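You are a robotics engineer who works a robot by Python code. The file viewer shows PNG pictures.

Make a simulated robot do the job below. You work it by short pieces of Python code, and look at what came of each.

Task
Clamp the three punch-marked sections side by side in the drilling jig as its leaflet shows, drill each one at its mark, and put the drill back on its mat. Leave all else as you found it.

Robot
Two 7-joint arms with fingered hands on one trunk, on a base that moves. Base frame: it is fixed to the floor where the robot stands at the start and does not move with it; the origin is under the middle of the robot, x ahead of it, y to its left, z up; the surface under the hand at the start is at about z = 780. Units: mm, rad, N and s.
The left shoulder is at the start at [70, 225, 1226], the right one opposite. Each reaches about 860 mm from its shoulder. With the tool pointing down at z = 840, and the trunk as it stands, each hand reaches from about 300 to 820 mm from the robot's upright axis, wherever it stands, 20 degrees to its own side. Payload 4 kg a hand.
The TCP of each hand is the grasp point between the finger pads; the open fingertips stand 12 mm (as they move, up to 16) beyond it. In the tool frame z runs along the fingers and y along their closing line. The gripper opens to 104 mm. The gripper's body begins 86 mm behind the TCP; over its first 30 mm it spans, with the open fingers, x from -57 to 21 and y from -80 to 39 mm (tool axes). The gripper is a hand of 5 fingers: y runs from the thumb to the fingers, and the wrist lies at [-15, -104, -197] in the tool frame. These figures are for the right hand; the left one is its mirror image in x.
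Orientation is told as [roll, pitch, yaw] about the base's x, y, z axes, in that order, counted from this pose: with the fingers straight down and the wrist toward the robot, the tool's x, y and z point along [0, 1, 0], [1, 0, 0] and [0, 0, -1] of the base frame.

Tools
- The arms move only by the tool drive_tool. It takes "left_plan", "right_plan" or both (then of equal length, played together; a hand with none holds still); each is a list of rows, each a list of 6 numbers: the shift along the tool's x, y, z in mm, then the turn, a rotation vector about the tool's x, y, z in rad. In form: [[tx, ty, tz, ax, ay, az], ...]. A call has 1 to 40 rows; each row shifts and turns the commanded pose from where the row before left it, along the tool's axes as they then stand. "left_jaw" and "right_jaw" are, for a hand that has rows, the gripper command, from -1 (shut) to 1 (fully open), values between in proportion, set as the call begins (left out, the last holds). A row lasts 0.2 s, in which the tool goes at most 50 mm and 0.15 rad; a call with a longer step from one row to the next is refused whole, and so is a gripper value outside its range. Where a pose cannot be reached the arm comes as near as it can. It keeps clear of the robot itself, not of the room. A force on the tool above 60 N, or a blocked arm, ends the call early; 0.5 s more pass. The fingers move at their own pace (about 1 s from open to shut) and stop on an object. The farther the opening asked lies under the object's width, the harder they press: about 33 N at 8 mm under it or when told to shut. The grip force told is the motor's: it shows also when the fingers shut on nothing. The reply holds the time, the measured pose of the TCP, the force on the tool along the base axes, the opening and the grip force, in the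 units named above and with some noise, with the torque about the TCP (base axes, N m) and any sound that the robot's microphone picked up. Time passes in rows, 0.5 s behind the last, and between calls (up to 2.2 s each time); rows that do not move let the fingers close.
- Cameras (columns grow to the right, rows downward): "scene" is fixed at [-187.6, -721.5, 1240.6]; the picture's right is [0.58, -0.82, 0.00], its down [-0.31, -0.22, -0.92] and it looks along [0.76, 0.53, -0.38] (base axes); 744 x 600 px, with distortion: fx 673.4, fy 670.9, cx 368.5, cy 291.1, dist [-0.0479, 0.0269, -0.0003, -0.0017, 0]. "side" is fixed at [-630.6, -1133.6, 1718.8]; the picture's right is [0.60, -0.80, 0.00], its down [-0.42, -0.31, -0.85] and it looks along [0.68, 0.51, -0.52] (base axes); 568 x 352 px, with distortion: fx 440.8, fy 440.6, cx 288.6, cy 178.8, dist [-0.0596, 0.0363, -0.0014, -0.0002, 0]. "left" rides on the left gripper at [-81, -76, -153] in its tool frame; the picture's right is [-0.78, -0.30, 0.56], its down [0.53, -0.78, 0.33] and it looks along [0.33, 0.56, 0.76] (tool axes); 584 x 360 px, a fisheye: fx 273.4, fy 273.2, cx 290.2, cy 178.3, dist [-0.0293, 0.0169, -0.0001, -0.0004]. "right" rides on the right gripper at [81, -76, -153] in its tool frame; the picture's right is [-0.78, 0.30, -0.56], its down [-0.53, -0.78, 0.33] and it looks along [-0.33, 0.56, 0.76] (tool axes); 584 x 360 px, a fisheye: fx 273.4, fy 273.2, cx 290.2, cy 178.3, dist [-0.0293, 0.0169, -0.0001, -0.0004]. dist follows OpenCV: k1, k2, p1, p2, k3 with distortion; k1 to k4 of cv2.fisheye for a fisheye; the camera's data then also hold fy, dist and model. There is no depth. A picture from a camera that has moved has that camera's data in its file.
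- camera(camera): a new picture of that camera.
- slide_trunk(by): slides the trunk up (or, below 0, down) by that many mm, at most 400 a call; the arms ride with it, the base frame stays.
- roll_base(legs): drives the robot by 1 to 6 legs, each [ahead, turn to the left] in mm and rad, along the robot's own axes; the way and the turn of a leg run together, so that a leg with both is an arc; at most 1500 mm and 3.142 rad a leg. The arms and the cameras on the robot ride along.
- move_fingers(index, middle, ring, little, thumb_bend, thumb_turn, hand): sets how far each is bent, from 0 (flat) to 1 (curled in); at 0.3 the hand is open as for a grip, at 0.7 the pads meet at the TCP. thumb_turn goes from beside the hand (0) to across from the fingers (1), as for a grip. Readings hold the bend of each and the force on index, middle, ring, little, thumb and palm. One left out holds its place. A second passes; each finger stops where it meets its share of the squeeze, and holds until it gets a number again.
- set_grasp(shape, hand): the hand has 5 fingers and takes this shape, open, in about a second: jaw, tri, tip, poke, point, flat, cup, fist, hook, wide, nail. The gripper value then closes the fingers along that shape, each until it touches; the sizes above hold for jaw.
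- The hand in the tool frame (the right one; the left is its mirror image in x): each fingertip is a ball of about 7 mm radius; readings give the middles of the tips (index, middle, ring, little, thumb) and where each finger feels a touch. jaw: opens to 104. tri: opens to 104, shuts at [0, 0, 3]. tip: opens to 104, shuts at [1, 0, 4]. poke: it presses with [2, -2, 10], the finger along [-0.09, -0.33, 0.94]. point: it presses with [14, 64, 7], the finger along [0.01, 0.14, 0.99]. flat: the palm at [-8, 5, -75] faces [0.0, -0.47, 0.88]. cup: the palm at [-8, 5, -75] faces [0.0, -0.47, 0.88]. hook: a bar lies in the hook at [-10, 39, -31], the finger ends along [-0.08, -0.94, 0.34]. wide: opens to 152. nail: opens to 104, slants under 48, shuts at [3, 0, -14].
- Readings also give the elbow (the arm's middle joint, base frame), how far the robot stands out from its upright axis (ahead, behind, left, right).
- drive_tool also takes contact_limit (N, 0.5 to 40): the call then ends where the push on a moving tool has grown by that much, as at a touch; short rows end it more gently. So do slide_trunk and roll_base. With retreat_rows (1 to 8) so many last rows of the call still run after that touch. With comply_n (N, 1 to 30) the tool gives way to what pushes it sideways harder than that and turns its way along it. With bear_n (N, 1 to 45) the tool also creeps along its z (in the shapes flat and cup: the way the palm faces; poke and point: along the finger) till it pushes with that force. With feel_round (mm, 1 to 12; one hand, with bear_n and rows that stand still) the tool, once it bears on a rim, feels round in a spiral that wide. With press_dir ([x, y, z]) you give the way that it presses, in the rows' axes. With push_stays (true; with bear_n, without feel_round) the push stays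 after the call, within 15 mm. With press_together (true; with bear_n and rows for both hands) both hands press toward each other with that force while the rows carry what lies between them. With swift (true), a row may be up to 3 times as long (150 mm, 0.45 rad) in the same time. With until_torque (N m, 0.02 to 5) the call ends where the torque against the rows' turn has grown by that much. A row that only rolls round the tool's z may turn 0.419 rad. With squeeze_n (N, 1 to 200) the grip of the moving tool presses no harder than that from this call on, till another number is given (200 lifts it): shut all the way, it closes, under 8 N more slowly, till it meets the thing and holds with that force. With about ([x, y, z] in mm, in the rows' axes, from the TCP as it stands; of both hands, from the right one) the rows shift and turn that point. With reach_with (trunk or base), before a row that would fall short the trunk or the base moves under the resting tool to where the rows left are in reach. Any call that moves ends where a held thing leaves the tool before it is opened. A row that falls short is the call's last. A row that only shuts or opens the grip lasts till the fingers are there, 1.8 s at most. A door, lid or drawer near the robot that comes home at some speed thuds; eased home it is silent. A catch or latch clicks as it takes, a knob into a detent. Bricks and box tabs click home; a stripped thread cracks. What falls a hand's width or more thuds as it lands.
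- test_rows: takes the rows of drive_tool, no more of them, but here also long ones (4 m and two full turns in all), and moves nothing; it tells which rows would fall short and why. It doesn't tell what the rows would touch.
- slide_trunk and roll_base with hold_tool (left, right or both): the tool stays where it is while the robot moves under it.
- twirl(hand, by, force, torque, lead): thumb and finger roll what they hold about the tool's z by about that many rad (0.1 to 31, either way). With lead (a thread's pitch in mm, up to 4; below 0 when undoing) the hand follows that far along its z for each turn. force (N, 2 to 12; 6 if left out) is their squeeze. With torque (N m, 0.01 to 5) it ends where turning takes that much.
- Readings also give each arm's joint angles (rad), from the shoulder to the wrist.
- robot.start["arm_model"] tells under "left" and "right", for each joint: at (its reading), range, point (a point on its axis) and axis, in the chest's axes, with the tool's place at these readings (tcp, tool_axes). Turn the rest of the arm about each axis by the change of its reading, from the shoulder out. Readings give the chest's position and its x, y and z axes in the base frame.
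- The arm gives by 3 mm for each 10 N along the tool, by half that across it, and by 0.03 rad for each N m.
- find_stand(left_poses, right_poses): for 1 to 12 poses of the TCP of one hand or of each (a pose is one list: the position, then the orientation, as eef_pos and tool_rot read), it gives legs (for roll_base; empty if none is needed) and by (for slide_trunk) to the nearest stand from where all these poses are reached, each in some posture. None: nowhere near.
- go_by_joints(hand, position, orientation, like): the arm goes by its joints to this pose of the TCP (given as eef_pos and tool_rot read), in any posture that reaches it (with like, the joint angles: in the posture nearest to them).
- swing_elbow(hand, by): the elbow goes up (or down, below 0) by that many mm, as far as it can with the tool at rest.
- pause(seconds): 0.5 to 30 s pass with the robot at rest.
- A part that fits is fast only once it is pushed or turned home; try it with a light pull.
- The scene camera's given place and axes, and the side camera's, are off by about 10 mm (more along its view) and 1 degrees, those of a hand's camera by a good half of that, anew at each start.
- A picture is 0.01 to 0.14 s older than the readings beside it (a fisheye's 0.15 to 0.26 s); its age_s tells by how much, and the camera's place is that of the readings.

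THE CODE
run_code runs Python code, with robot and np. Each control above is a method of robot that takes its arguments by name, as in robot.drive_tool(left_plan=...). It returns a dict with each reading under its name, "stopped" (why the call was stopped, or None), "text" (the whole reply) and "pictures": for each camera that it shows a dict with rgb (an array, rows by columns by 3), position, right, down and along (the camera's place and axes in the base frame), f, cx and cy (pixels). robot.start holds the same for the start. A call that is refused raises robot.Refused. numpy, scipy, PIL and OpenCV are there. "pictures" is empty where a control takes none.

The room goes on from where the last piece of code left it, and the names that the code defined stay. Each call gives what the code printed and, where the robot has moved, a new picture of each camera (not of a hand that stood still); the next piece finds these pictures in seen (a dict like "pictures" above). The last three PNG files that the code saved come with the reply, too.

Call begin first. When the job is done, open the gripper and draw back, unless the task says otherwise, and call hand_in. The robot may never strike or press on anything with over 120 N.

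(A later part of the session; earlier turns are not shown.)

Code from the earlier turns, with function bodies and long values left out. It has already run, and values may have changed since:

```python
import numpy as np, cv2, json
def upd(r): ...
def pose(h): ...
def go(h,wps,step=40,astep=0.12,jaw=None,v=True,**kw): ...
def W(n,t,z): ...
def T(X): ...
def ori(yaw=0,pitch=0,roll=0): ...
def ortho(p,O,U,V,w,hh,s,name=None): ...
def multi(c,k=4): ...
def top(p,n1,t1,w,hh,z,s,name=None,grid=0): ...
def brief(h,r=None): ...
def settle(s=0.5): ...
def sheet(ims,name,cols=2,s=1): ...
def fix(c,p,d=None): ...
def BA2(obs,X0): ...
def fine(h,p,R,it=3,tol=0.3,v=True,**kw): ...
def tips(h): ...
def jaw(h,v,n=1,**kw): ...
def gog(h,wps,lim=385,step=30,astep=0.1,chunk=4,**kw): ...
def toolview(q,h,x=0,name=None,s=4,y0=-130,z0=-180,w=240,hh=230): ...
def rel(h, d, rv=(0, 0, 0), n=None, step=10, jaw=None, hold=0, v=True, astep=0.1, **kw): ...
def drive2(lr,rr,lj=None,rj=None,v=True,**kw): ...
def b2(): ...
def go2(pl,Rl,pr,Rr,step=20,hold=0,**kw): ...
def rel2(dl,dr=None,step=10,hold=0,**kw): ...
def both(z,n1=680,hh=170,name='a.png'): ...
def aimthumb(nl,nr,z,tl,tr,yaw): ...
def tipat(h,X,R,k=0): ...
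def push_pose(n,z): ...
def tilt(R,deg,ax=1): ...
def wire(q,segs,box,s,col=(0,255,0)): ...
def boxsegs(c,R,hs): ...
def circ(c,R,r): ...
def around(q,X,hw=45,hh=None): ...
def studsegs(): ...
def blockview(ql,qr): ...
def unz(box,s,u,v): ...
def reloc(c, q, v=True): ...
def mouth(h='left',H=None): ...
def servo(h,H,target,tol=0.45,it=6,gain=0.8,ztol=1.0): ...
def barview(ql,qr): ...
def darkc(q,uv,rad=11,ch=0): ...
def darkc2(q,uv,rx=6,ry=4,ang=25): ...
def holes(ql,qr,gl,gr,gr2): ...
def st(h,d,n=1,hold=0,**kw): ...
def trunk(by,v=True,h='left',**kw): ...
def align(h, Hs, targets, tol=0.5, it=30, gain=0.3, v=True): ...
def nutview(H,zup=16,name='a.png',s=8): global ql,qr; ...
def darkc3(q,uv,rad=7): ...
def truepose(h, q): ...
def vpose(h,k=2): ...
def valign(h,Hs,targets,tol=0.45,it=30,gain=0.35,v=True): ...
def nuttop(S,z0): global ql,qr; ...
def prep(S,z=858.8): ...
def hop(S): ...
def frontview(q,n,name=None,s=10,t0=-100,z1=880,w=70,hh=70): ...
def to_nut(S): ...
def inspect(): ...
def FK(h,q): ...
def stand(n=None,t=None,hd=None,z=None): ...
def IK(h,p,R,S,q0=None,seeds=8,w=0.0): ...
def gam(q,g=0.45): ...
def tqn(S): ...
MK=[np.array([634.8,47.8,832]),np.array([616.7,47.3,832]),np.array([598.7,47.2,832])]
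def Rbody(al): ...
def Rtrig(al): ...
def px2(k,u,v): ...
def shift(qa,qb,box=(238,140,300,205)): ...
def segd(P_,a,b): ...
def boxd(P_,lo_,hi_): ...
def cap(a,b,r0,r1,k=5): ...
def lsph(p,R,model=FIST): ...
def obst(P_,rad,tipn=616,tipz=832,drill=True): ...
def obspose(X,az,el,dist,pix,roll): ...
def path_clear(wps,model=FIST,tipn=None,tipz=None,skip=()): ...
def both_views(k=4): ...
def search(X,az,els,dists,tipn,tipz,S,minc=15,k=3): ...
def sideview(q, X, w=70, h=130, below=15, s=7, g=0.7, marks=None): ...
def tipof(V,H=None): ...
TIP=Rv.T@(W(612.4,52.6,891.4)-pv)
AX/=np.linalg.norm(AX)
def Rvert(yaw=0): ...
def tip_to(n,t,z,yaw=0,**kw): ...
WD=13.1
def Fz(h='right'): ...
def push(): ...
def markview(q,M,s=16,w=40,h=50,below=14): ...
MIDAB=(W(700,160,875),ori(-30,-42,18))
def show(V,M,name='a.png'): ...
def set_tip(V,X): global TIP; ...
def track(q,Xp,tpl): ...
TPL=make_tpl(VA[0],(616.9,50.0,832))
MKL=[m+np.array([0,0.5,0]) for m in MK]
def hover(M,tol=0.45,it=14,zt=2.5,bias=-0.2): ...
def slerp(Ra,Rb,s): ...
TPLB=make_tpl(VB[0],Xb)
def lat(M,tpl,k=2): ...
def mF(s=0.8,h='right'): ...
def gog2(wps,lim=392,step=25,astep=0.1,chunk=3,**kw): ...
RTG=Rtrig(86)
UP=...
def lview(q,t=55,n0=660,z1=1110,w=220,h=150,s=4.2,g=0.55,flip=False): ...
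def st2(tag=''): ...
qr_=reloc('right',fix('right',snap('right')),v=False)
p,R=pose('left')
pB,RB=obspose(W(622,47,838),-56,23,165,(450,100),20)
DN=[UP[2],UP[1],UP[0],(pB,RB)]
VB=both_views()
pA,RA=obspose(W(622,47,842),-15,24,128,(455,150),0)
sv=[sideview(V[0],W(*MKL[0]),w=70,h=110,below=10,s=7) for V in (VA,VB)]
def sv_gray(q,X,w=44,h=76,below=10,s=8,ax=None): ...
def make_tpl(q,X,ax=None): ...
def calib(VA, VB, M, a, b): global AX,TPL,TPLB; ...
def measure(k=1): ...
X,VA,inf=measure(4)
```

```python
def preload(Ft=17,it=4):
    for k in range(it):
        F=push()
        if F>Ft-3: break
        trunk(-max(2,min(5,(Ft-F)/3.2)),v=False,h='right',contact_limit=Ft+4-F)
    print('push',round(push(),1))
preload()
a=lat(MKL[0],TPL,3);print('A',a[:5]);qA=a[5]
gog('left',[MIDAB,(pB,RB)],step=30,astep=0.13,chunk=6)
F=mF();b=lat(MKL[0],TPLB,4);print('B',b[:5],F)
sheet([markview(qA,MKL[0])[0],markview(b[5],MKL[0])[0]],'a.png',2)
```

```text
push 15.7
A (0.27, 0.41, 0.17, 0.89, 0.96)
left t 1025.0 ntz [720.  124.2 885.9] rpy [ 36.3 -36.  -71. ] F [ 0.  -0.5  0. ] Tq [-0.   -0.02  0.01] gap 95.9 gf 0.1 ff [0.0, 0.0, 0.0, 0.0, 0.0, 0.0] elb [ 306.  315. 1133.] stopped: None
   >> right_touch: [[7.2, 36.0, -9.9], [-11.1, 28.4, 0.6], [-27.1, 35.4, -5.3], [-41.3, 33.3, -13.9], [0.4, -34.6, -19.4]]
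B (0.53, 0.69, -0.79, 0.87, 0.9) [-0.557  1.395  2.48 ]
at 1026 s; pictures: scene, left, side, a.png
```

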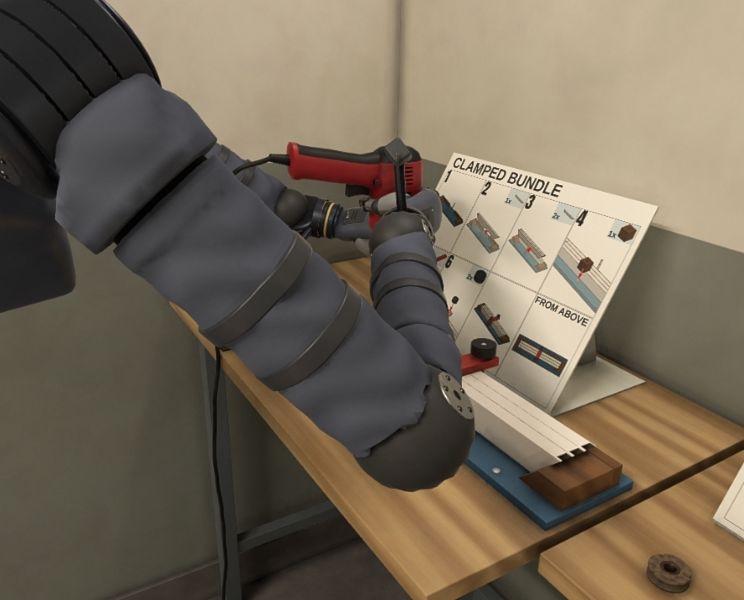

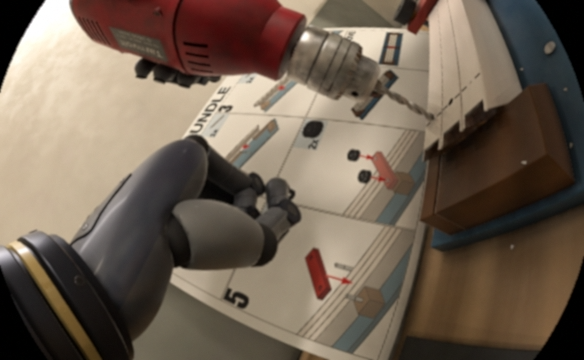

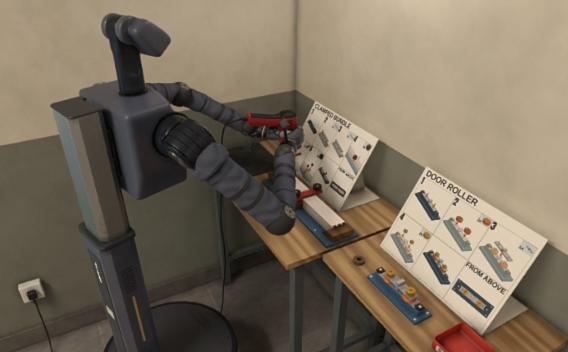

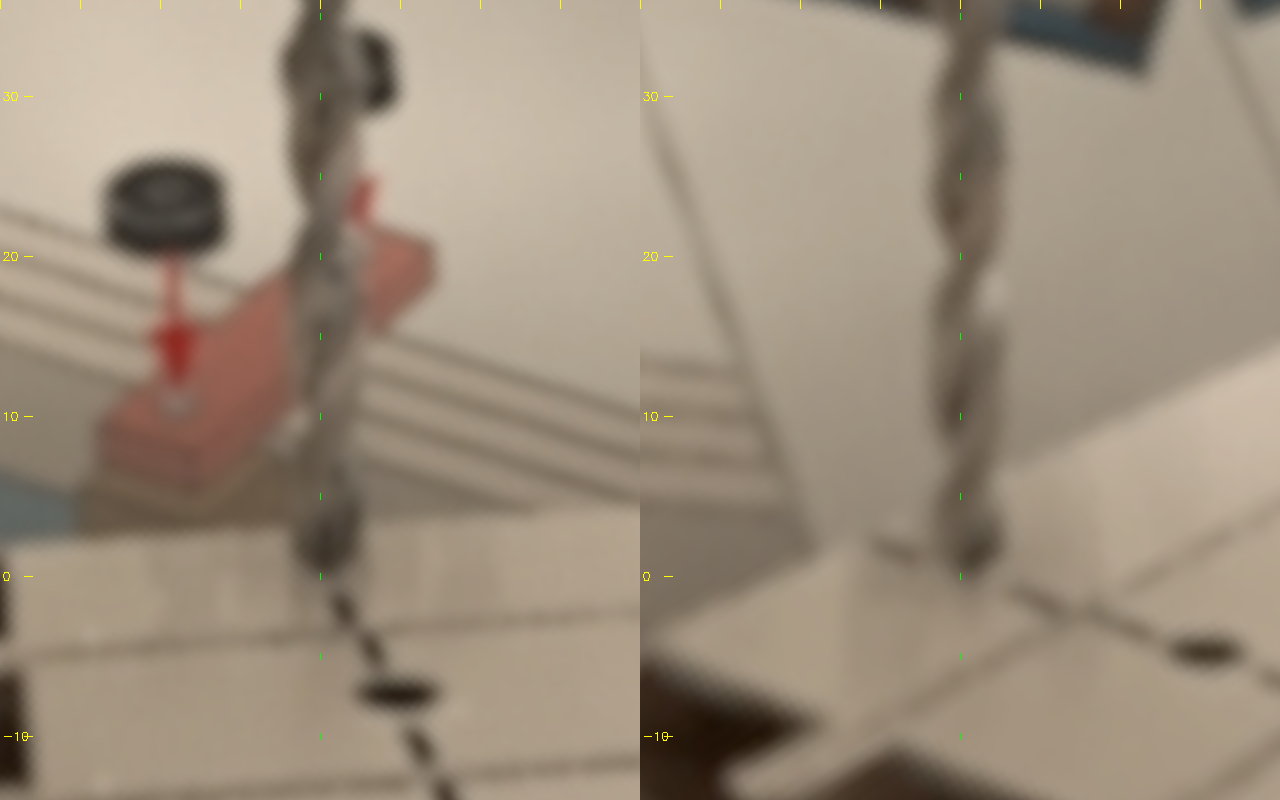

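```python
def up_path(dn): return [(W(690,185,930),ori(-30,-35,10)),(W(635+dn/2,155,995),ori(-15,-5,-25)),(W(590+dn,125,1030),slerp(ori(-10,0,-55),RTG,0.45)),(W(552+dn,110,1055),RTG)]
UP=up_path(18);print(path_clear(UP,tipn=635,tipz=832))
ok=gog2(UP,step=30,astep=0.12)
upd(robot.set_grasp(shape='tip',hand='left'));jaw('left',0.66,2);st2()
V=both_views();sheet([lview(V[0],50,n0=680),lview(V[1],50,n0=680)],'a.png',1)
top(V[0],MK[1][0]+35,MK[1][1]+35,70,70,832,9,'b.png',10)
print(T(V[0]['position']),T(V[1]['position']))
```

```text
{'jig': 59, 'leaf': 31, 'chuck': 47, 'body': 34, 'handle': 45, 'rhand': 33}
left t 1037.8 ntz [ 570.6  110.8 1054.5] rpy [-121.5   90.   -35.3] F [-0.8  0.5  0. ] Tq [0.02 0.01 0.03] gap 95.9 gf 0.1 ff [0.1, 0.1, 0.1, 0.0, 0.0, 0.1] elb [ 267.  369. 1129.] stopped: None
   >> right_touch: [[7.7, 36.7, -11.1], [-11.2, 30.0, 1.1], [-28.0, 35.2, -4.8], [-41.7, 34.0, -15.1], [0.9, -34.6, -19.4]]
 t 1039.6 push 16.0 Fr [-0.8  1.3  2.9] Fl [0.1 0.2 0. ] Tqr [ 0.04 -0.26 -0.01] zR 1011.7 gapL 84.1 ffL 0.0 0.0 gfR 33.4 stop None
[ 670.889  256.429 1132.544] [ 554.144  -72.687 1108.006]
at 1040 s; pictures: scene, left, side, a.png, b.png
```

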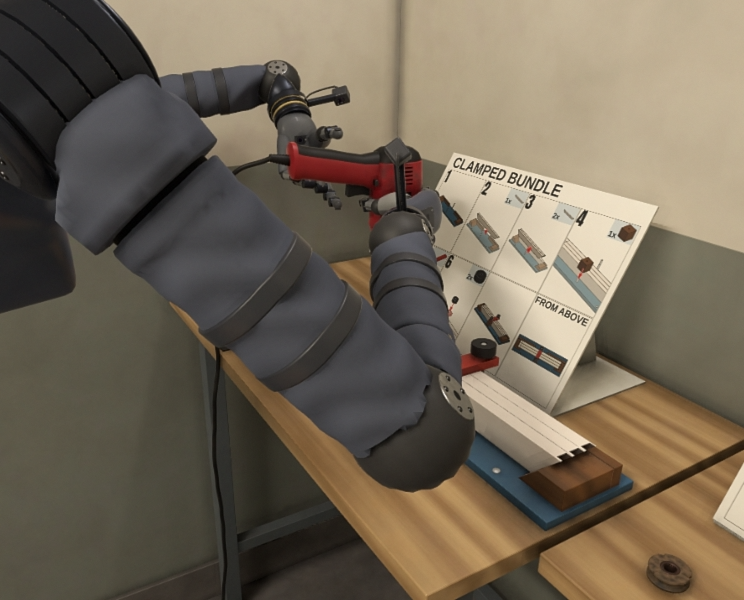

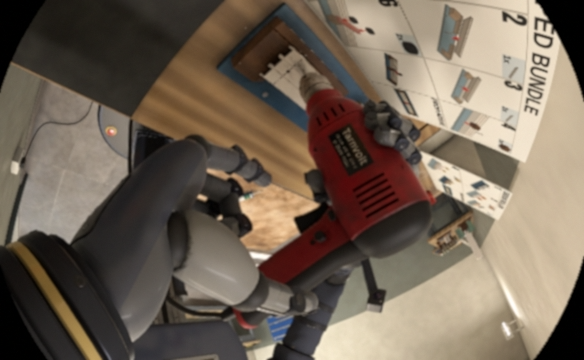

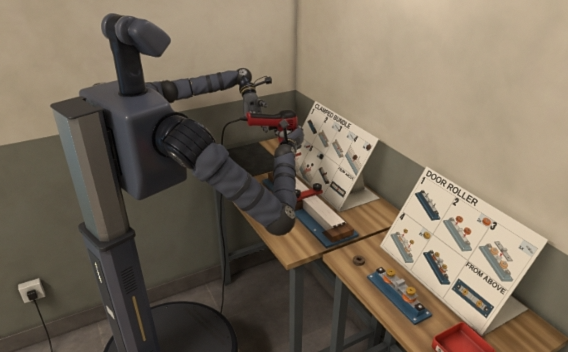

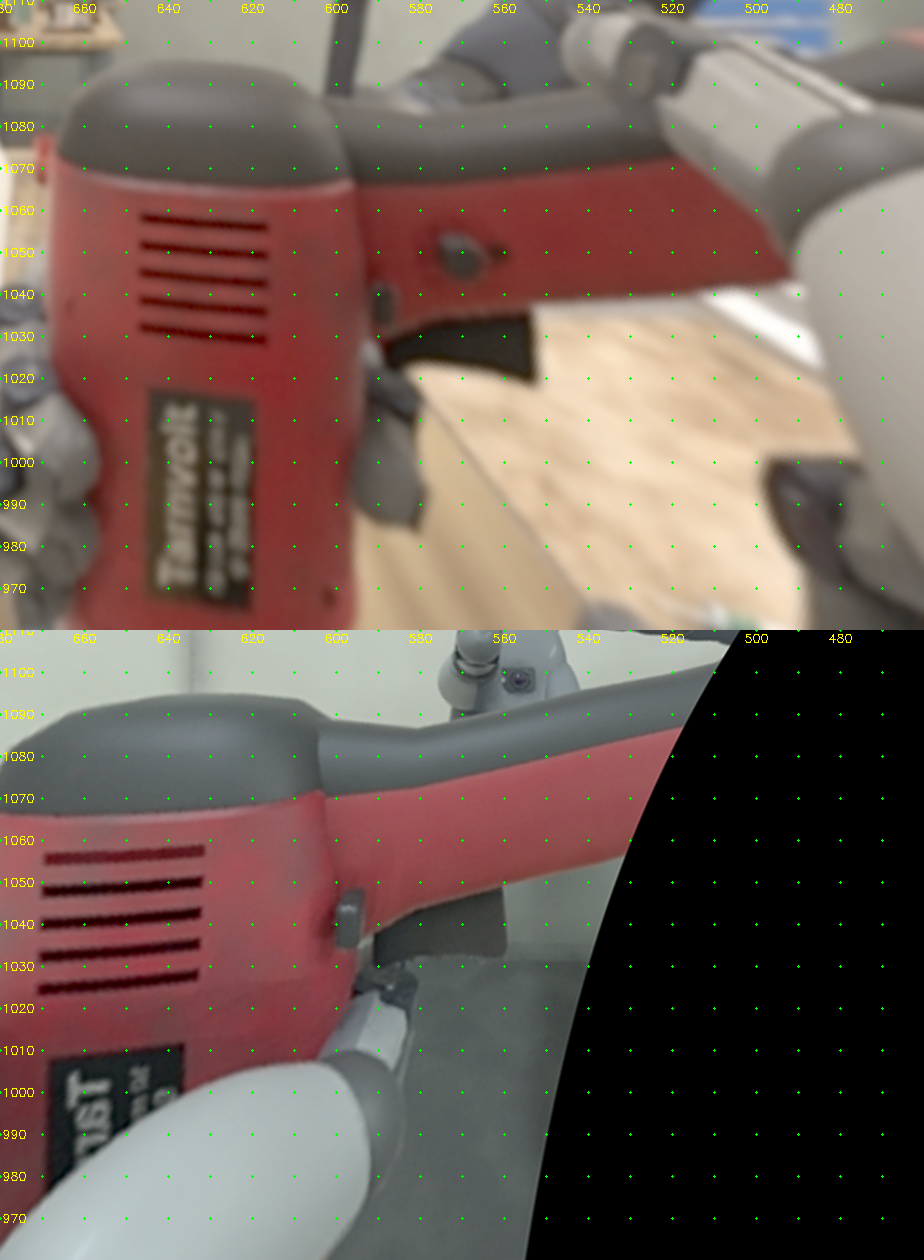

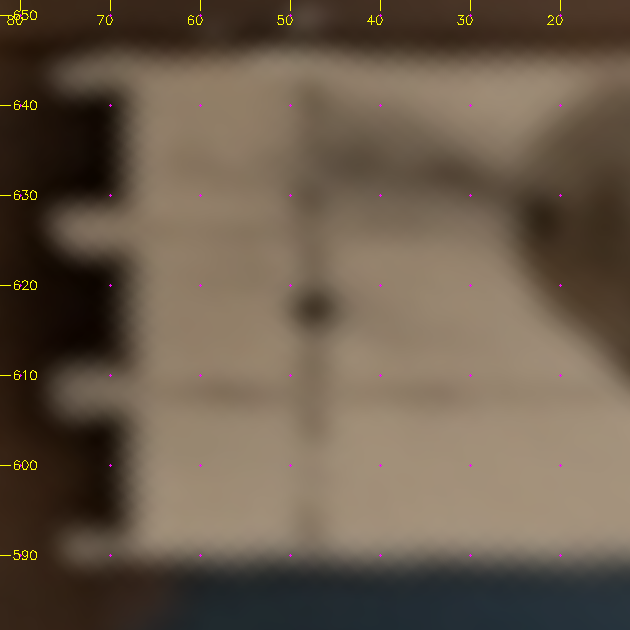

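```python
go('left',[(W(569,92,1059.5),RTG)],step=10,v=False)
go('left',[(W(569,63.5,1059.5),RTG)],step=6,contact_limit=3);print(tips('left')[[0,4]])
jaw('left',0.33,3);st2()
V=both_views();sheet([lview(V[0],60,n0=680),lview(V[1],60,n0=680)],'a.png',1)
top(V[0],MK[1][0]+35,MK[1][1]+35,70,70,832,9,'b.png',10)
print(T(truepose('left',V[0])[0]),tips('left')[[0,4]],T(V[0]['position']))
```

```text
left t 1042.6 ntz [ 569.7   63.  1058.7] rpy [ 55.1  89.8 141. ] F [-0.1 -1.2 -0.2] Tq [-0.   -0.02 -0.04] gap 84.8 gf 0.1 ff [0.0, 0.0, 0.0, 0.0, 0.1, 0.0] elb [ 276.  357. 1129.] stopped: None
   >> right_touch: [[6.9, 37.5, -11.2], [-11.2, 28.6, 1.4], [-27.6, 34.9, -4.8], [-42.1, 33.9, -15.2], [0.9, -34.9, -18.7]]
[[ 568.757   59.436 1007.794]
 [ 570.158   60.516 1110.593]]
 t 1043.7 push 16.9 Fr [-0.4  1.   3.8] Fl [0.2 0.2 0. ] Tqr [ 0.03 -0.34 -0.01] zR 1012.6 gapL 68.3 ffL 0.0 0.1 gfR 33.2 stop None
[ 569.353   63.485 1059.71 ] [[ 569.309   59.257 1016.492]
 [ 570.24    60.119 1101.392]] [ 670.223  209.459 1136.42 ]
at 1044 s; pictures: scene, left, side, a.png, b.png
```

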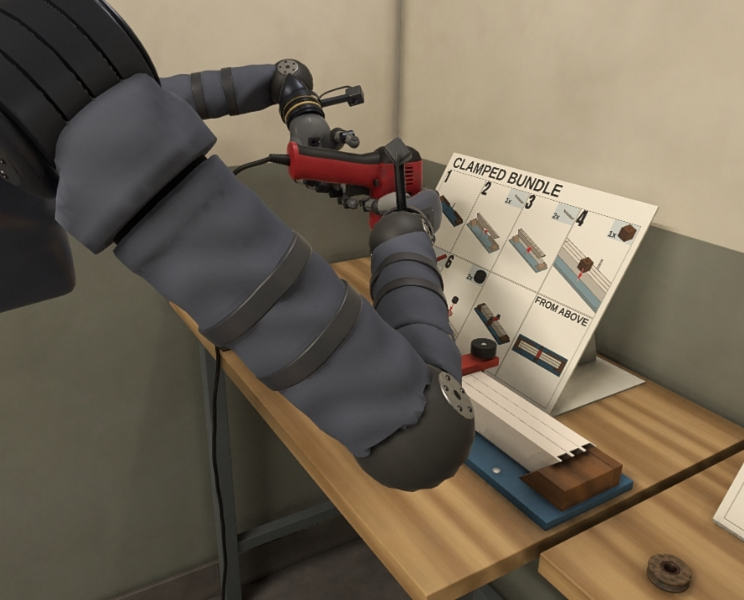

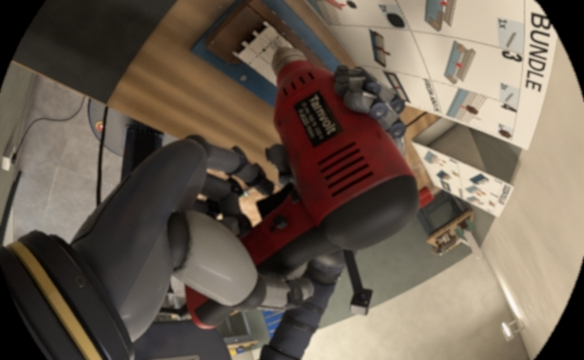

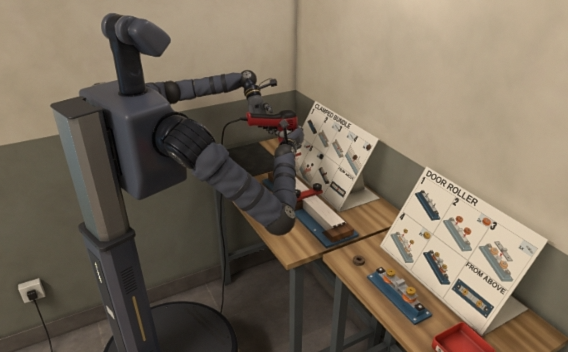

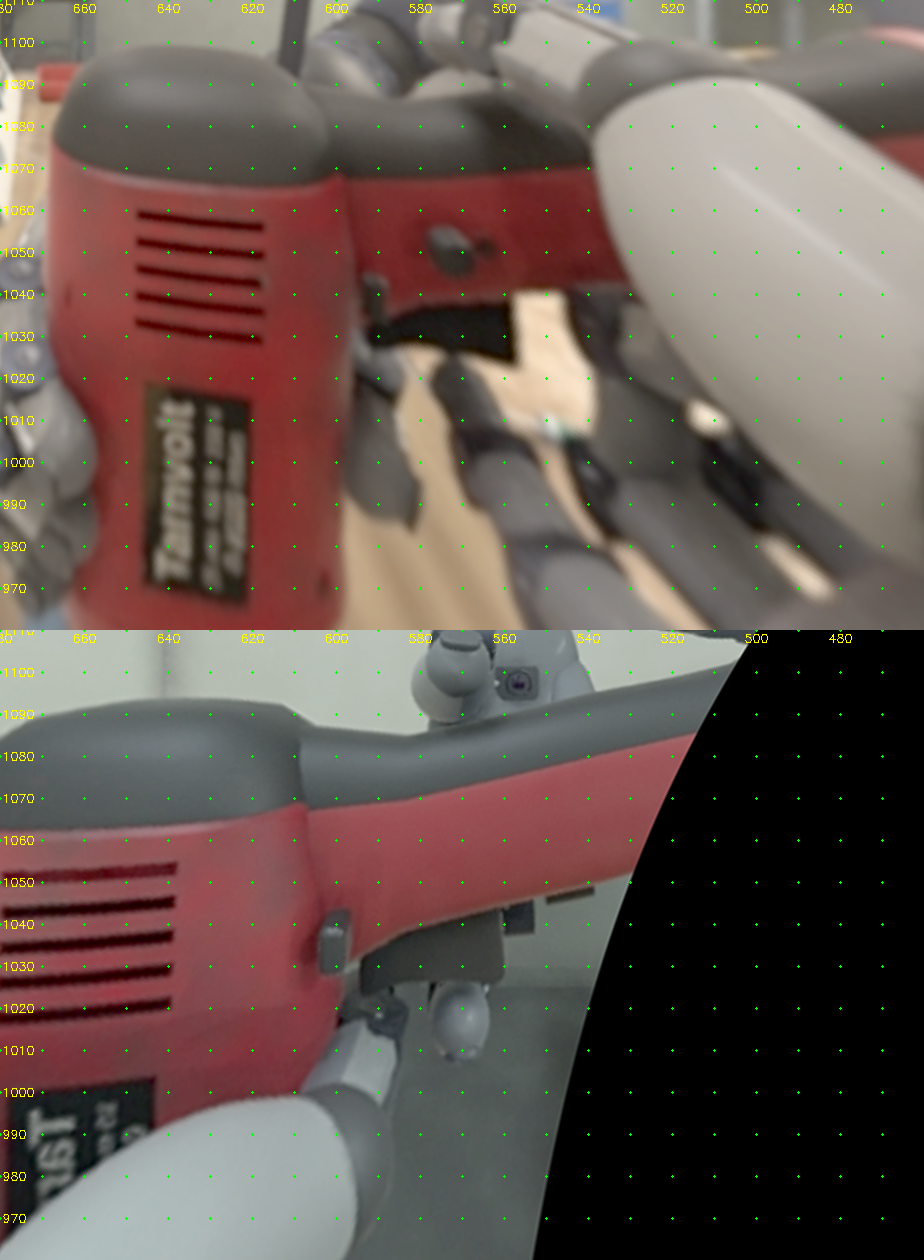

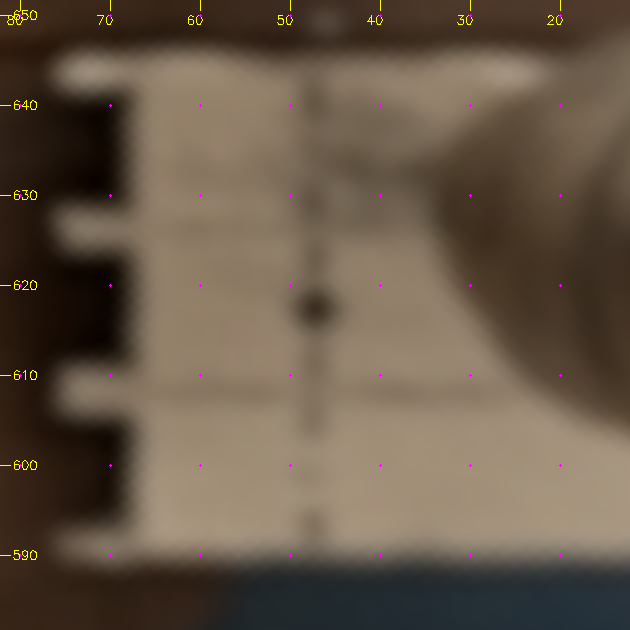

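```python
def P2():
    return Fz()+Fz('left')+WD
def drill_it(depth=14,up=14):
    z0=pose('right')[0][2]
    jaw('left',0.1,2);st2('touch');jaw('left',-0.12,3);st2('on')
    thru=False
    for k in range(24):
        settle(0.5);st2('cut')
        if P2()<7:
            r=trunk(-4,v=False,h='right',contact_limit=15);settle(0.5);st2('fed')
            if P2()<6 and z0-pose('right')[0][2]>5: thru=True;break
    if thru:
        d=depth-(z0-pose('right')[0][2])
        if d>1: trunk(-d,v=False,h='right',contact_limit=12);st2('deep')
    print('through',thru,'sunk',z0-pose('right')[0][2])
    trunk(z0+up-pose('right')[0][2],v=False,h='right');st2('out')
    jaw('left',0.66,2);st2('released')
    return thru
thru=drill_it()
V=both_views(2);sheet([lview(V[0],60,n0=680,z1=1125),lview(V[1],60,n0=680,z1=1125)],'a.png',1)
top(V[0],MK[1][0]+35,MK[1][1]+35,70,70,832,9,'b.png',10);brief('right')
```

```text
touch t 1045.6 push 16.0 Fr [-0.1  1.1  3.8] Fl [-0.1 -0.2 -0.9] Tqr [ 0.02 -0.31  0.03] zR 1012.5 gapL 58.8 ffL 0.9 0.0 gfR 32.8 stop None
   >> left_touch: [[0.5, 31.9, 3.8], -, -, -, -]
on t 1047.1 push 17.4 Fr [-0.   1.8  3.3] Fl [-0.5 -0.1  1. ] Tqr [ 0.05 -0.26  0.08] zR 1012.3 gapL 47.8 ffL 7.4 8.8 gfR 32.8 stop None
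   >> left_touch: [[-0.1, 27.4, 3.8], -, -, -, [1.2, -27.1, 2.2]]
   >> heard: click
cut t 1047.7 push 19.0 Fr [0.  1.4 3.4] Fl [-1.2  0.   2.5] Tqr [ 0.04 -0.32  0.1 ] zR 1012.3 gapL 46.4 ffL 8.7 10.8 gfR 33.0 stop None
   >> left_touch: [[0.5, 24.3, 3.9], -, -, -, [0.9, -27.1, 1.7]]
cut t 1048.4 push 18.5 Fr [-0.5  1.1  2.8] Fl [-0.9 -0.2  2.5] Tqr [ 0.05 -0.31  0.08] zR 1012.3 gapL 46.5 ffL 8.7 11.1 gfR 33.2 stop None
   >> left_touch: [[-0.6, 25.6, 4.0], -, -, -, [0.6, -26.9, 1.9]]
cut t 1049.0 push 17.6 Fr [-0.8  1.5  2.8] Fl [-0.9  0.   1.7] Tqr [ 0.03 -0.26  0.09] zR 1012.3 gapL 49.8 ffL 6.6 8.0 gfR 33.0 stop None
   >> left_touch: [[-0.1, 28.5, 3.7], -, -, -, [1.8, -27.3, 1.7]]
cut t 1049.7 push 16.7 Fr [-0.1  1.7  1.4] Fl [-0.4 -0.1  2.2] Tqr [ 0.35 -0.21 -0.13] zR 1005.2 gapL 49.1 ffL 8.3 2.7 gfR 33.3 stop None
   >> left_touch: [[-0.3, 29.6, 4.2], -, -, -, [0.6, -23.9, 2.0]]
cut t 1050.3 push 2.7 Fr [ -1.3   1.7 -10.4] Fl [ 0. -1.  0.] Tqr [ 0.17 -0.06 -0.04] zR 1008.0 gapL 46.6 ffL 9.6 7.7 gfR 32.8 stop None
   >> left_touch: [[-0.4, 27.9, 4.2], -, -, -, [0.8, -24.2, 1.9]]
fed t 1052.2 push 1.4 Fr [ -1.6   1.6 -11.5] Fl [ 0.4 -0.9 -0.2] Tqr [ 0.18 -0.17 -0.12] zR 1002.9 gapL 46.9 ffL 10.0 8.5 gfR 33.0 stop None
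   >> left_touch: [[0.7, 27.8, 3.8], -, -, -, [1.3, -24.2, 1.8]]
deep t 1053.5 push 1.2 Fr [ -1.1   1.2 -11. ] Fl [ 0.4 -1.2 -0.9] Tqr [ 0.22 -0.22 -0.12] zR 1000.1 gapL 47.6 ffL 8.3 6.3 gfR 33.0 stop None
   >> left_touch: [[-0.2, 27.4, 5.0], -, -, -, [0.6, -24.8, 1.6]]
through True sunk 12.399999999999977
out t 1054.6 push -0.9 Fr [ -0.3   0.3 -11.4] Fl [ 0.7 -0.5 -2.6] Tqr [ 0.11 -0.3  -0.01] zR 1027.0 gapL 48.2 ffL 8.5 6.2 gfR 33.5 stop None
   >> left_touch: [[-1.0, 28.0, 4.5], -, -, -, [1.0, -24.4, 1.8]]
released t 1057.3 push -0.1 Fr [ -0.3   0.1 -12.4] Fl [ 0.4 -0.  -0.8] Tqr [ 0.2  -0.33  0.02] zR 1024.9 gapL 85.5 ffL 0.0 0.1 gfR 32.7 stop None
right t 1057.8 ntz [ 633.8   72.6 1024.9] rpy [83.7 -1.   0.1] F [  0.   -0.8 -13.2] Tq [ 0.2  -0.38  0.02] gap 49.2 gf 33.7 ff [19.8, 5.5, 5.8, 4.8, 35.8, 0.0] elb [ 366. -387.  986.] stopped: None
   >> left_mean force: [0.08, -0.1, 0.27]
   >> right_mean force: [0.02, -0.03, -12.91]
   >> right_touch: [[5.9, 37.5, -11.0], [-11.9, 28.8, 0.4], [-28.7, 34.9, -6.6], [-43.2, 33.4, -14.6], [-0.9, -35.5, -21.1]]
at 1058 s; pictures: scene, right, left, side, a.png, b.png
```

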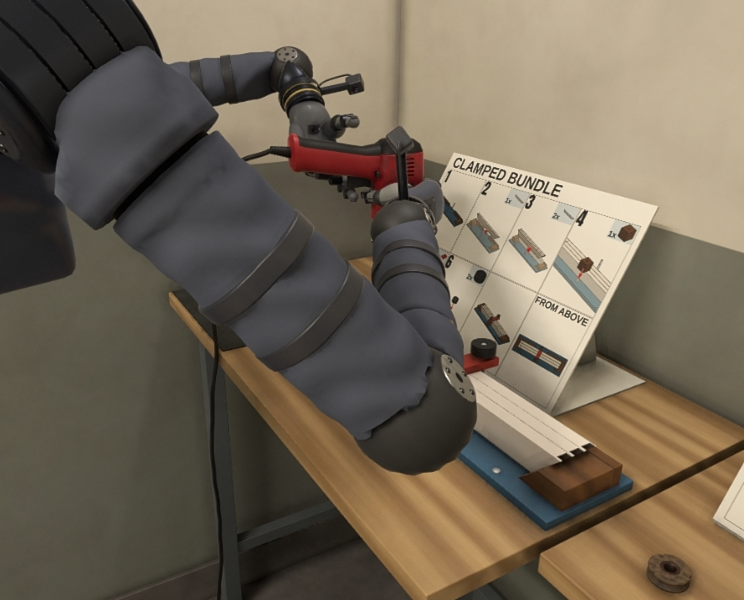

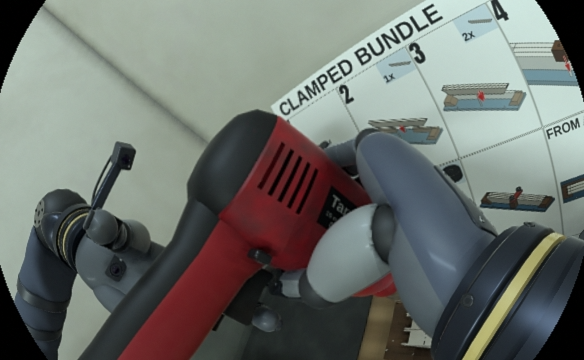

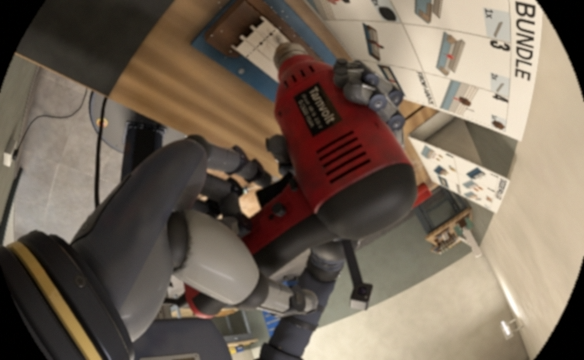

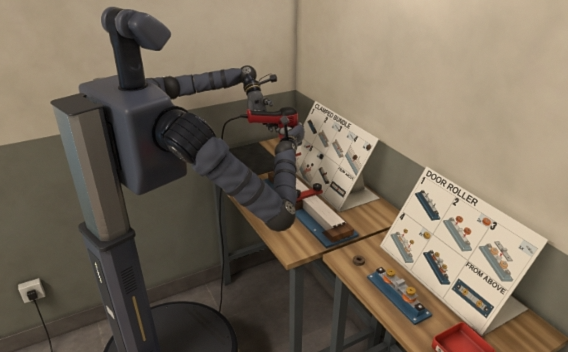

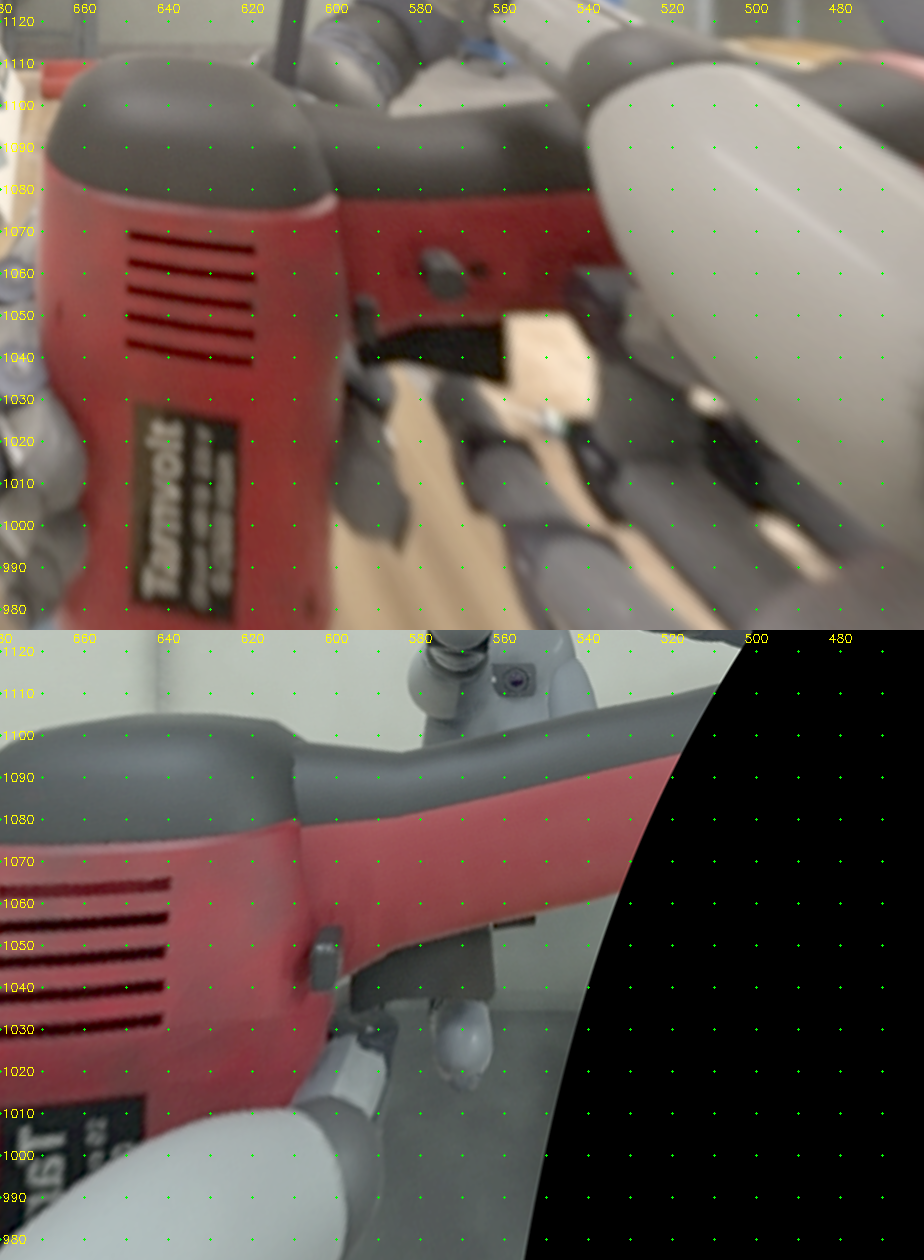

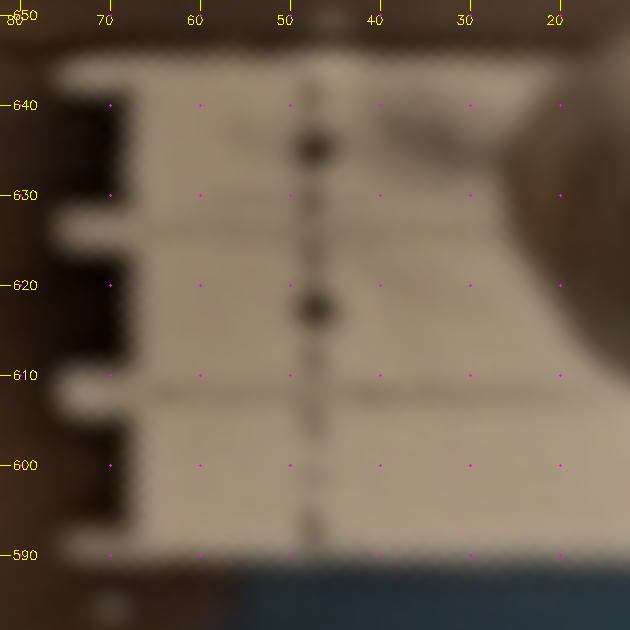

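```python
p,R=pose('left');go('left',[(p+W(-5,55,-3),R)],step=20,v=False)
rel('right',[-38,1,0],n=5,v=False)
trunk(-25,h='right',contact_limit=8);print('push',push());brief('right')
upd(robot.set_grasp(shape='fist',hand='left'))
pB,RB=obspose(W(612,47,838),-58,23,165,(450,100),20)
pA,RA=obspose(W(604,47,842),-17,24,125,(455,150),0)
UP=up_path(-10)
DN=[UP[2],UP[1],UP[0],(pB,RB)];print(path_clear(DN+[MIDAB,(pA,RA)],tipn=598,tipz=832))
ok=gog2(DN,step=30,astep=0.12)
VB=both_views();print('push',Fz()+WD,T(tipof(VB)))
gog('left',[MIDAB,(pA,RA)],step=30,astep=0.13,chunk=6)
VA=both_views();print('push',Fz()+WD,T(tipof(VA)))
sheet([markview(V[0],MKL[2])[0] for V in(VA,VB)],'a.png',2)
sv=[sideview(V[0],W(*MKL[2]),w=70,h=110,below=10,s=7) for V in (VA,VB)];sheet([s[0] for s in sv],'b.png',2)
top(VA[0],MK[1][0]+30,MK[1][1]+25,50,60,832,12,'c.png',5)
```

```text
trunk -25 chest z 1214.9 F [ 0.2 -0.  -8.6] stopped the force on the tool changed by as much as was asked; the commanded p
push 3.6899999999999995
right t 1062.7 ntz [ 593.9   75.6 1013.2] rpy [83.9 -1.3  0.1] F [-0.1  0.2 -9.5] Tq [ 0.13 -0.39  0.03] gap 49.3 gf 33.1 ff [20.3, 5.3, 5.8, 4.4, 34.6, 0.1] elb [ 338. -385.  954.] stopped: None
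   >> left_mean force: [-0.13, 0.19, -0.39]
   >> right_mean force: [0.51, 0.09, -9.41]
   >> right_touch: [[7.0, 36.2, -11.0], [-11.7, 29.3, 0.4], [-29.6, 34.8, -6.9], [-41.9, 33.9, -15.6], [-0.5, -34.9, -20.5]]
{'jig': 36, 'leaf': 38, 'chuck': 50, 'body': 40, 'handle': 54, 'rhand': 38}
left t 1076.9 ntz [712.9 121.4 886. ] rpy [ 36.2 -36.3 -72.9] F [-0.7  0.  -0.6] Tq [ 0.02 -0.01  0.  ] gap 0.0 gf 0.1 ff [0.1, 0.1, 0.0, 0.0, 0.0, 0.0] elb [ 306.  317. 1138.] stopped: None
   >> right_touch: [[6.1, 37.0, -11.1], [-11.1, 29.1, 0.3], [-28.9, 33.7, -6.5], [-43.7, 34.3, -14.6], [0.7, -34.4, -19.9]]
push 5.5 [598.284  50.659 831.894]
left t 1079.8 ntz [669.8 150.3 854. ] rpy [ 12.5 -45.  -15.1] F [0.2 0.4 0.4] Tq [0.   0.02 0.05] gap 0.0 gf 0.1 ff [0.1, 0.0, 0.1, 0.0, 0.0, 0.1] elb [ 231.  352. 1043.] stopped: None
   >> right_touch: [[6.7, 37.2, -11.0], [-12.2, 28.6, 1.0], [-29.3, 33.4, -5.9], [-42.8, 33.4, -14.6], [-0.3, -34.9, -19.6]]
push 5.33 [598.361  50.766 831.895]
at 1080 s; pictures: scene, right, left, side, a.png, b.png, c.png
```

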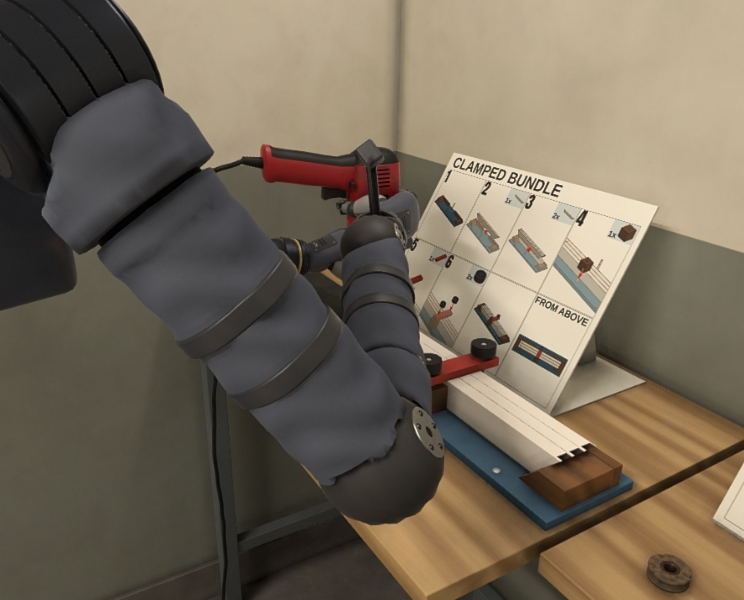

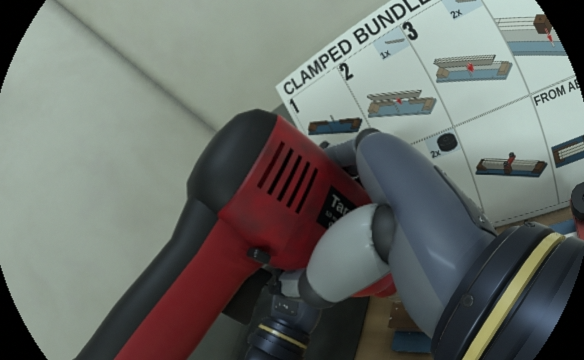

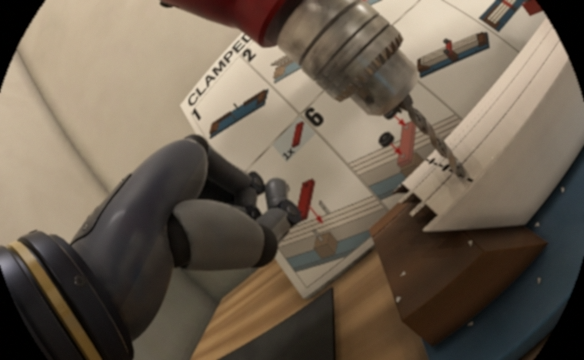

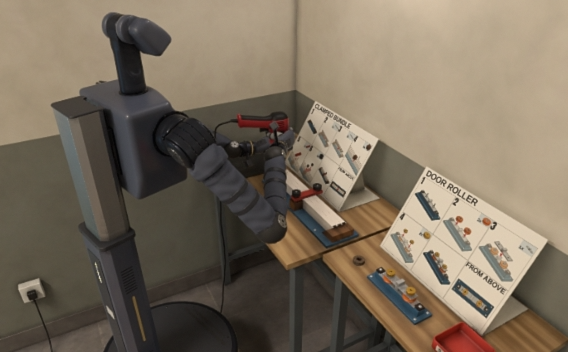

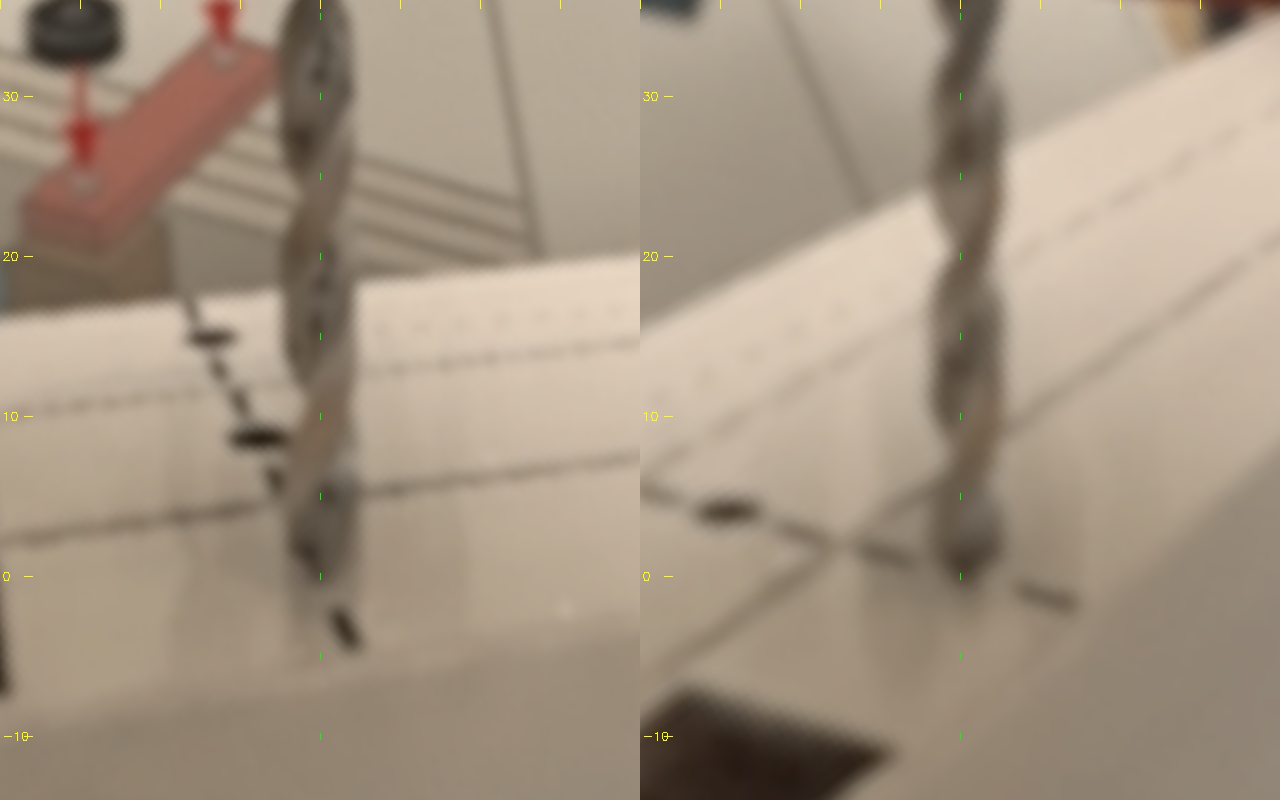

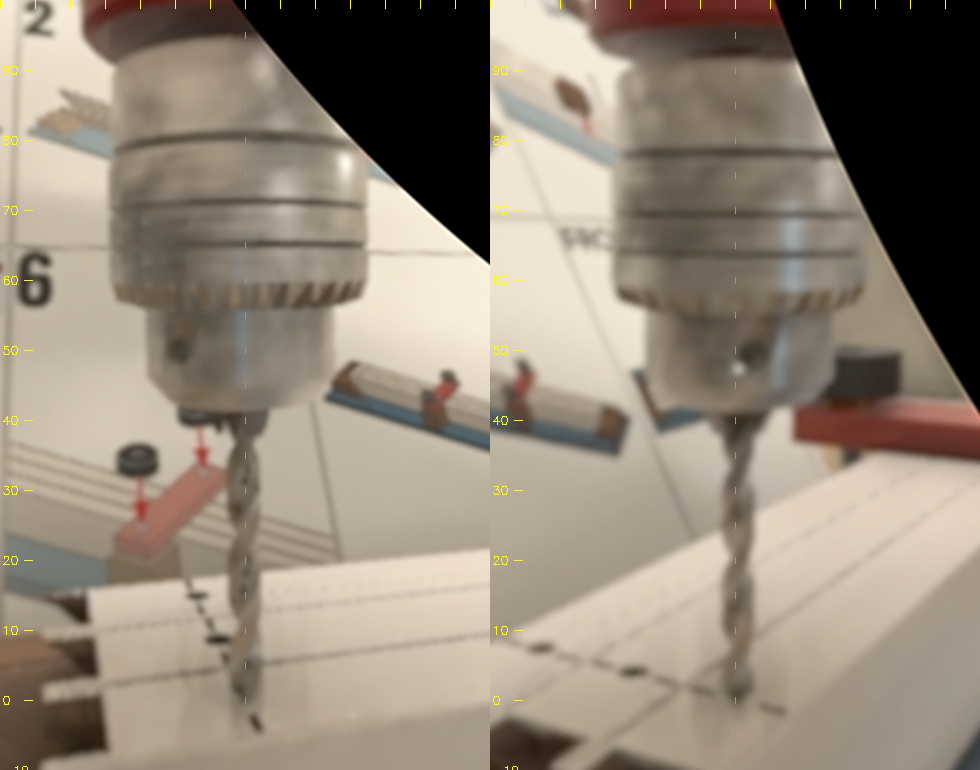

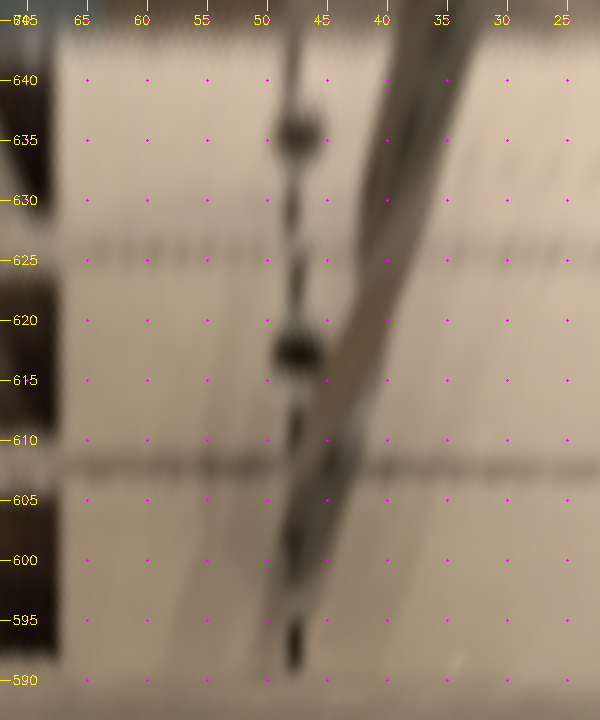

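```python
calib(VA,VB,MKL[2],(0.2,-0.9),(0.4,0.3))
preload(16)
a=lat(MKL[2],TPL,3);print('A',a[:5]);qA=a[5]
gog('left',[MIDAB,(pB,RB)],step=30,astep=0.13,chunk=6)
F=mF();b=lat(MKL[2],TPLB,4);print('B',b[:5],F)
sheet([markview(qA,MKL[2])[0],markview(b[5],MKL[2])[0]],'c.png',2)
if abs(a[1])<0.9 and abs(b[1])<1.0:
    UP=up_path(-18);print(path_clear(UP,tipn=598,tipz=832))
    ok=gog2(UP,step=30,astep=0.12)
    upd(robot.set_grasp(shape='tip',hand='left'));jaw('left',0.66,2);st2()
    V=both_views();sheet([lview(V[0],58,n0=650),lview(V[1],58,n0=650)],'a.png',1)
    top(V[0],MK[1][0]+30,MK[1][1]+35,70,70,832,9,'b.png',10)
    print(T(V[0]['position']),T(V[1]['position']))
```

```text
tip off [-0.4 -0.1] lean deg [-0.5  1.1] TIP [-183.2   -1.4   -8.3] AX [ 0.996  0.013 -0.085]
push 16.2
A (-0.02, 0.35, -0.2, 0.94, 0.97)
left t 1086.8 ntz [712.8 119.8 888.4] rpy [ 36.6 -36.4 -73.7] F [ 0.1  0.5 -0.5] Tq [ 0.   -0.01  0.02] gap 0.0 gf 0.1 ff [0.0, 0.0, 0.0, 0.0, 0.0, 0.0] elb [ 308.  317. 1134.] stopped: None
   >> right_touch: [[6.5, 37.4, -11.5], [-10.7, 28.9, 0.4], [-27.6, 34.2, -5.7], [-42.3, 34.1, -13.4], [1.0, -34.9, -20.1]]
B (0.65, 0.57, -0.32, 0.97, 0.99) [-0.179  1.797  3.77 ]
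{'leaf': 38, 'body': 37, 'handle': 45, 'rhand': 38}
left t 1099.4 ntz [ 533.2  111.5 1054. ] rpy [ 18.3  89.8 104.5] F [0.7 0.2 0. ] Tq [ 0.05 -0.03  0.01] gap 0.0 gf 0.1 ff [0.0, 0.0, 0.1, 0.0, 0.0, 0.0] elb [ 243.  392. 1115.] stopped: None
   >> right_touch: [[6.8, 37.6, -11.0], [-11.0, 29.7, 0.6], [-28.2, 34.4, -6.4], [-42.1, 34.1, -13.0], [0.1, -34.4, -20.0]]
 t 1101.8 push 16.6 Fr [-0.5  1.6  3.5] Fl [-0.  -0.   0.1] Tqr [ 0.03 -0.34  0.  ] zR 1012.7 gapL 88.0 ffL 0.0 0.1 gfR 33.1 stop None
[ 634.266  256.386 1132.987] [ 515.328  -70.609 1106.64 ]
at 1102 s; pictures: scene, left, side, c.png, a.png, b.png
```

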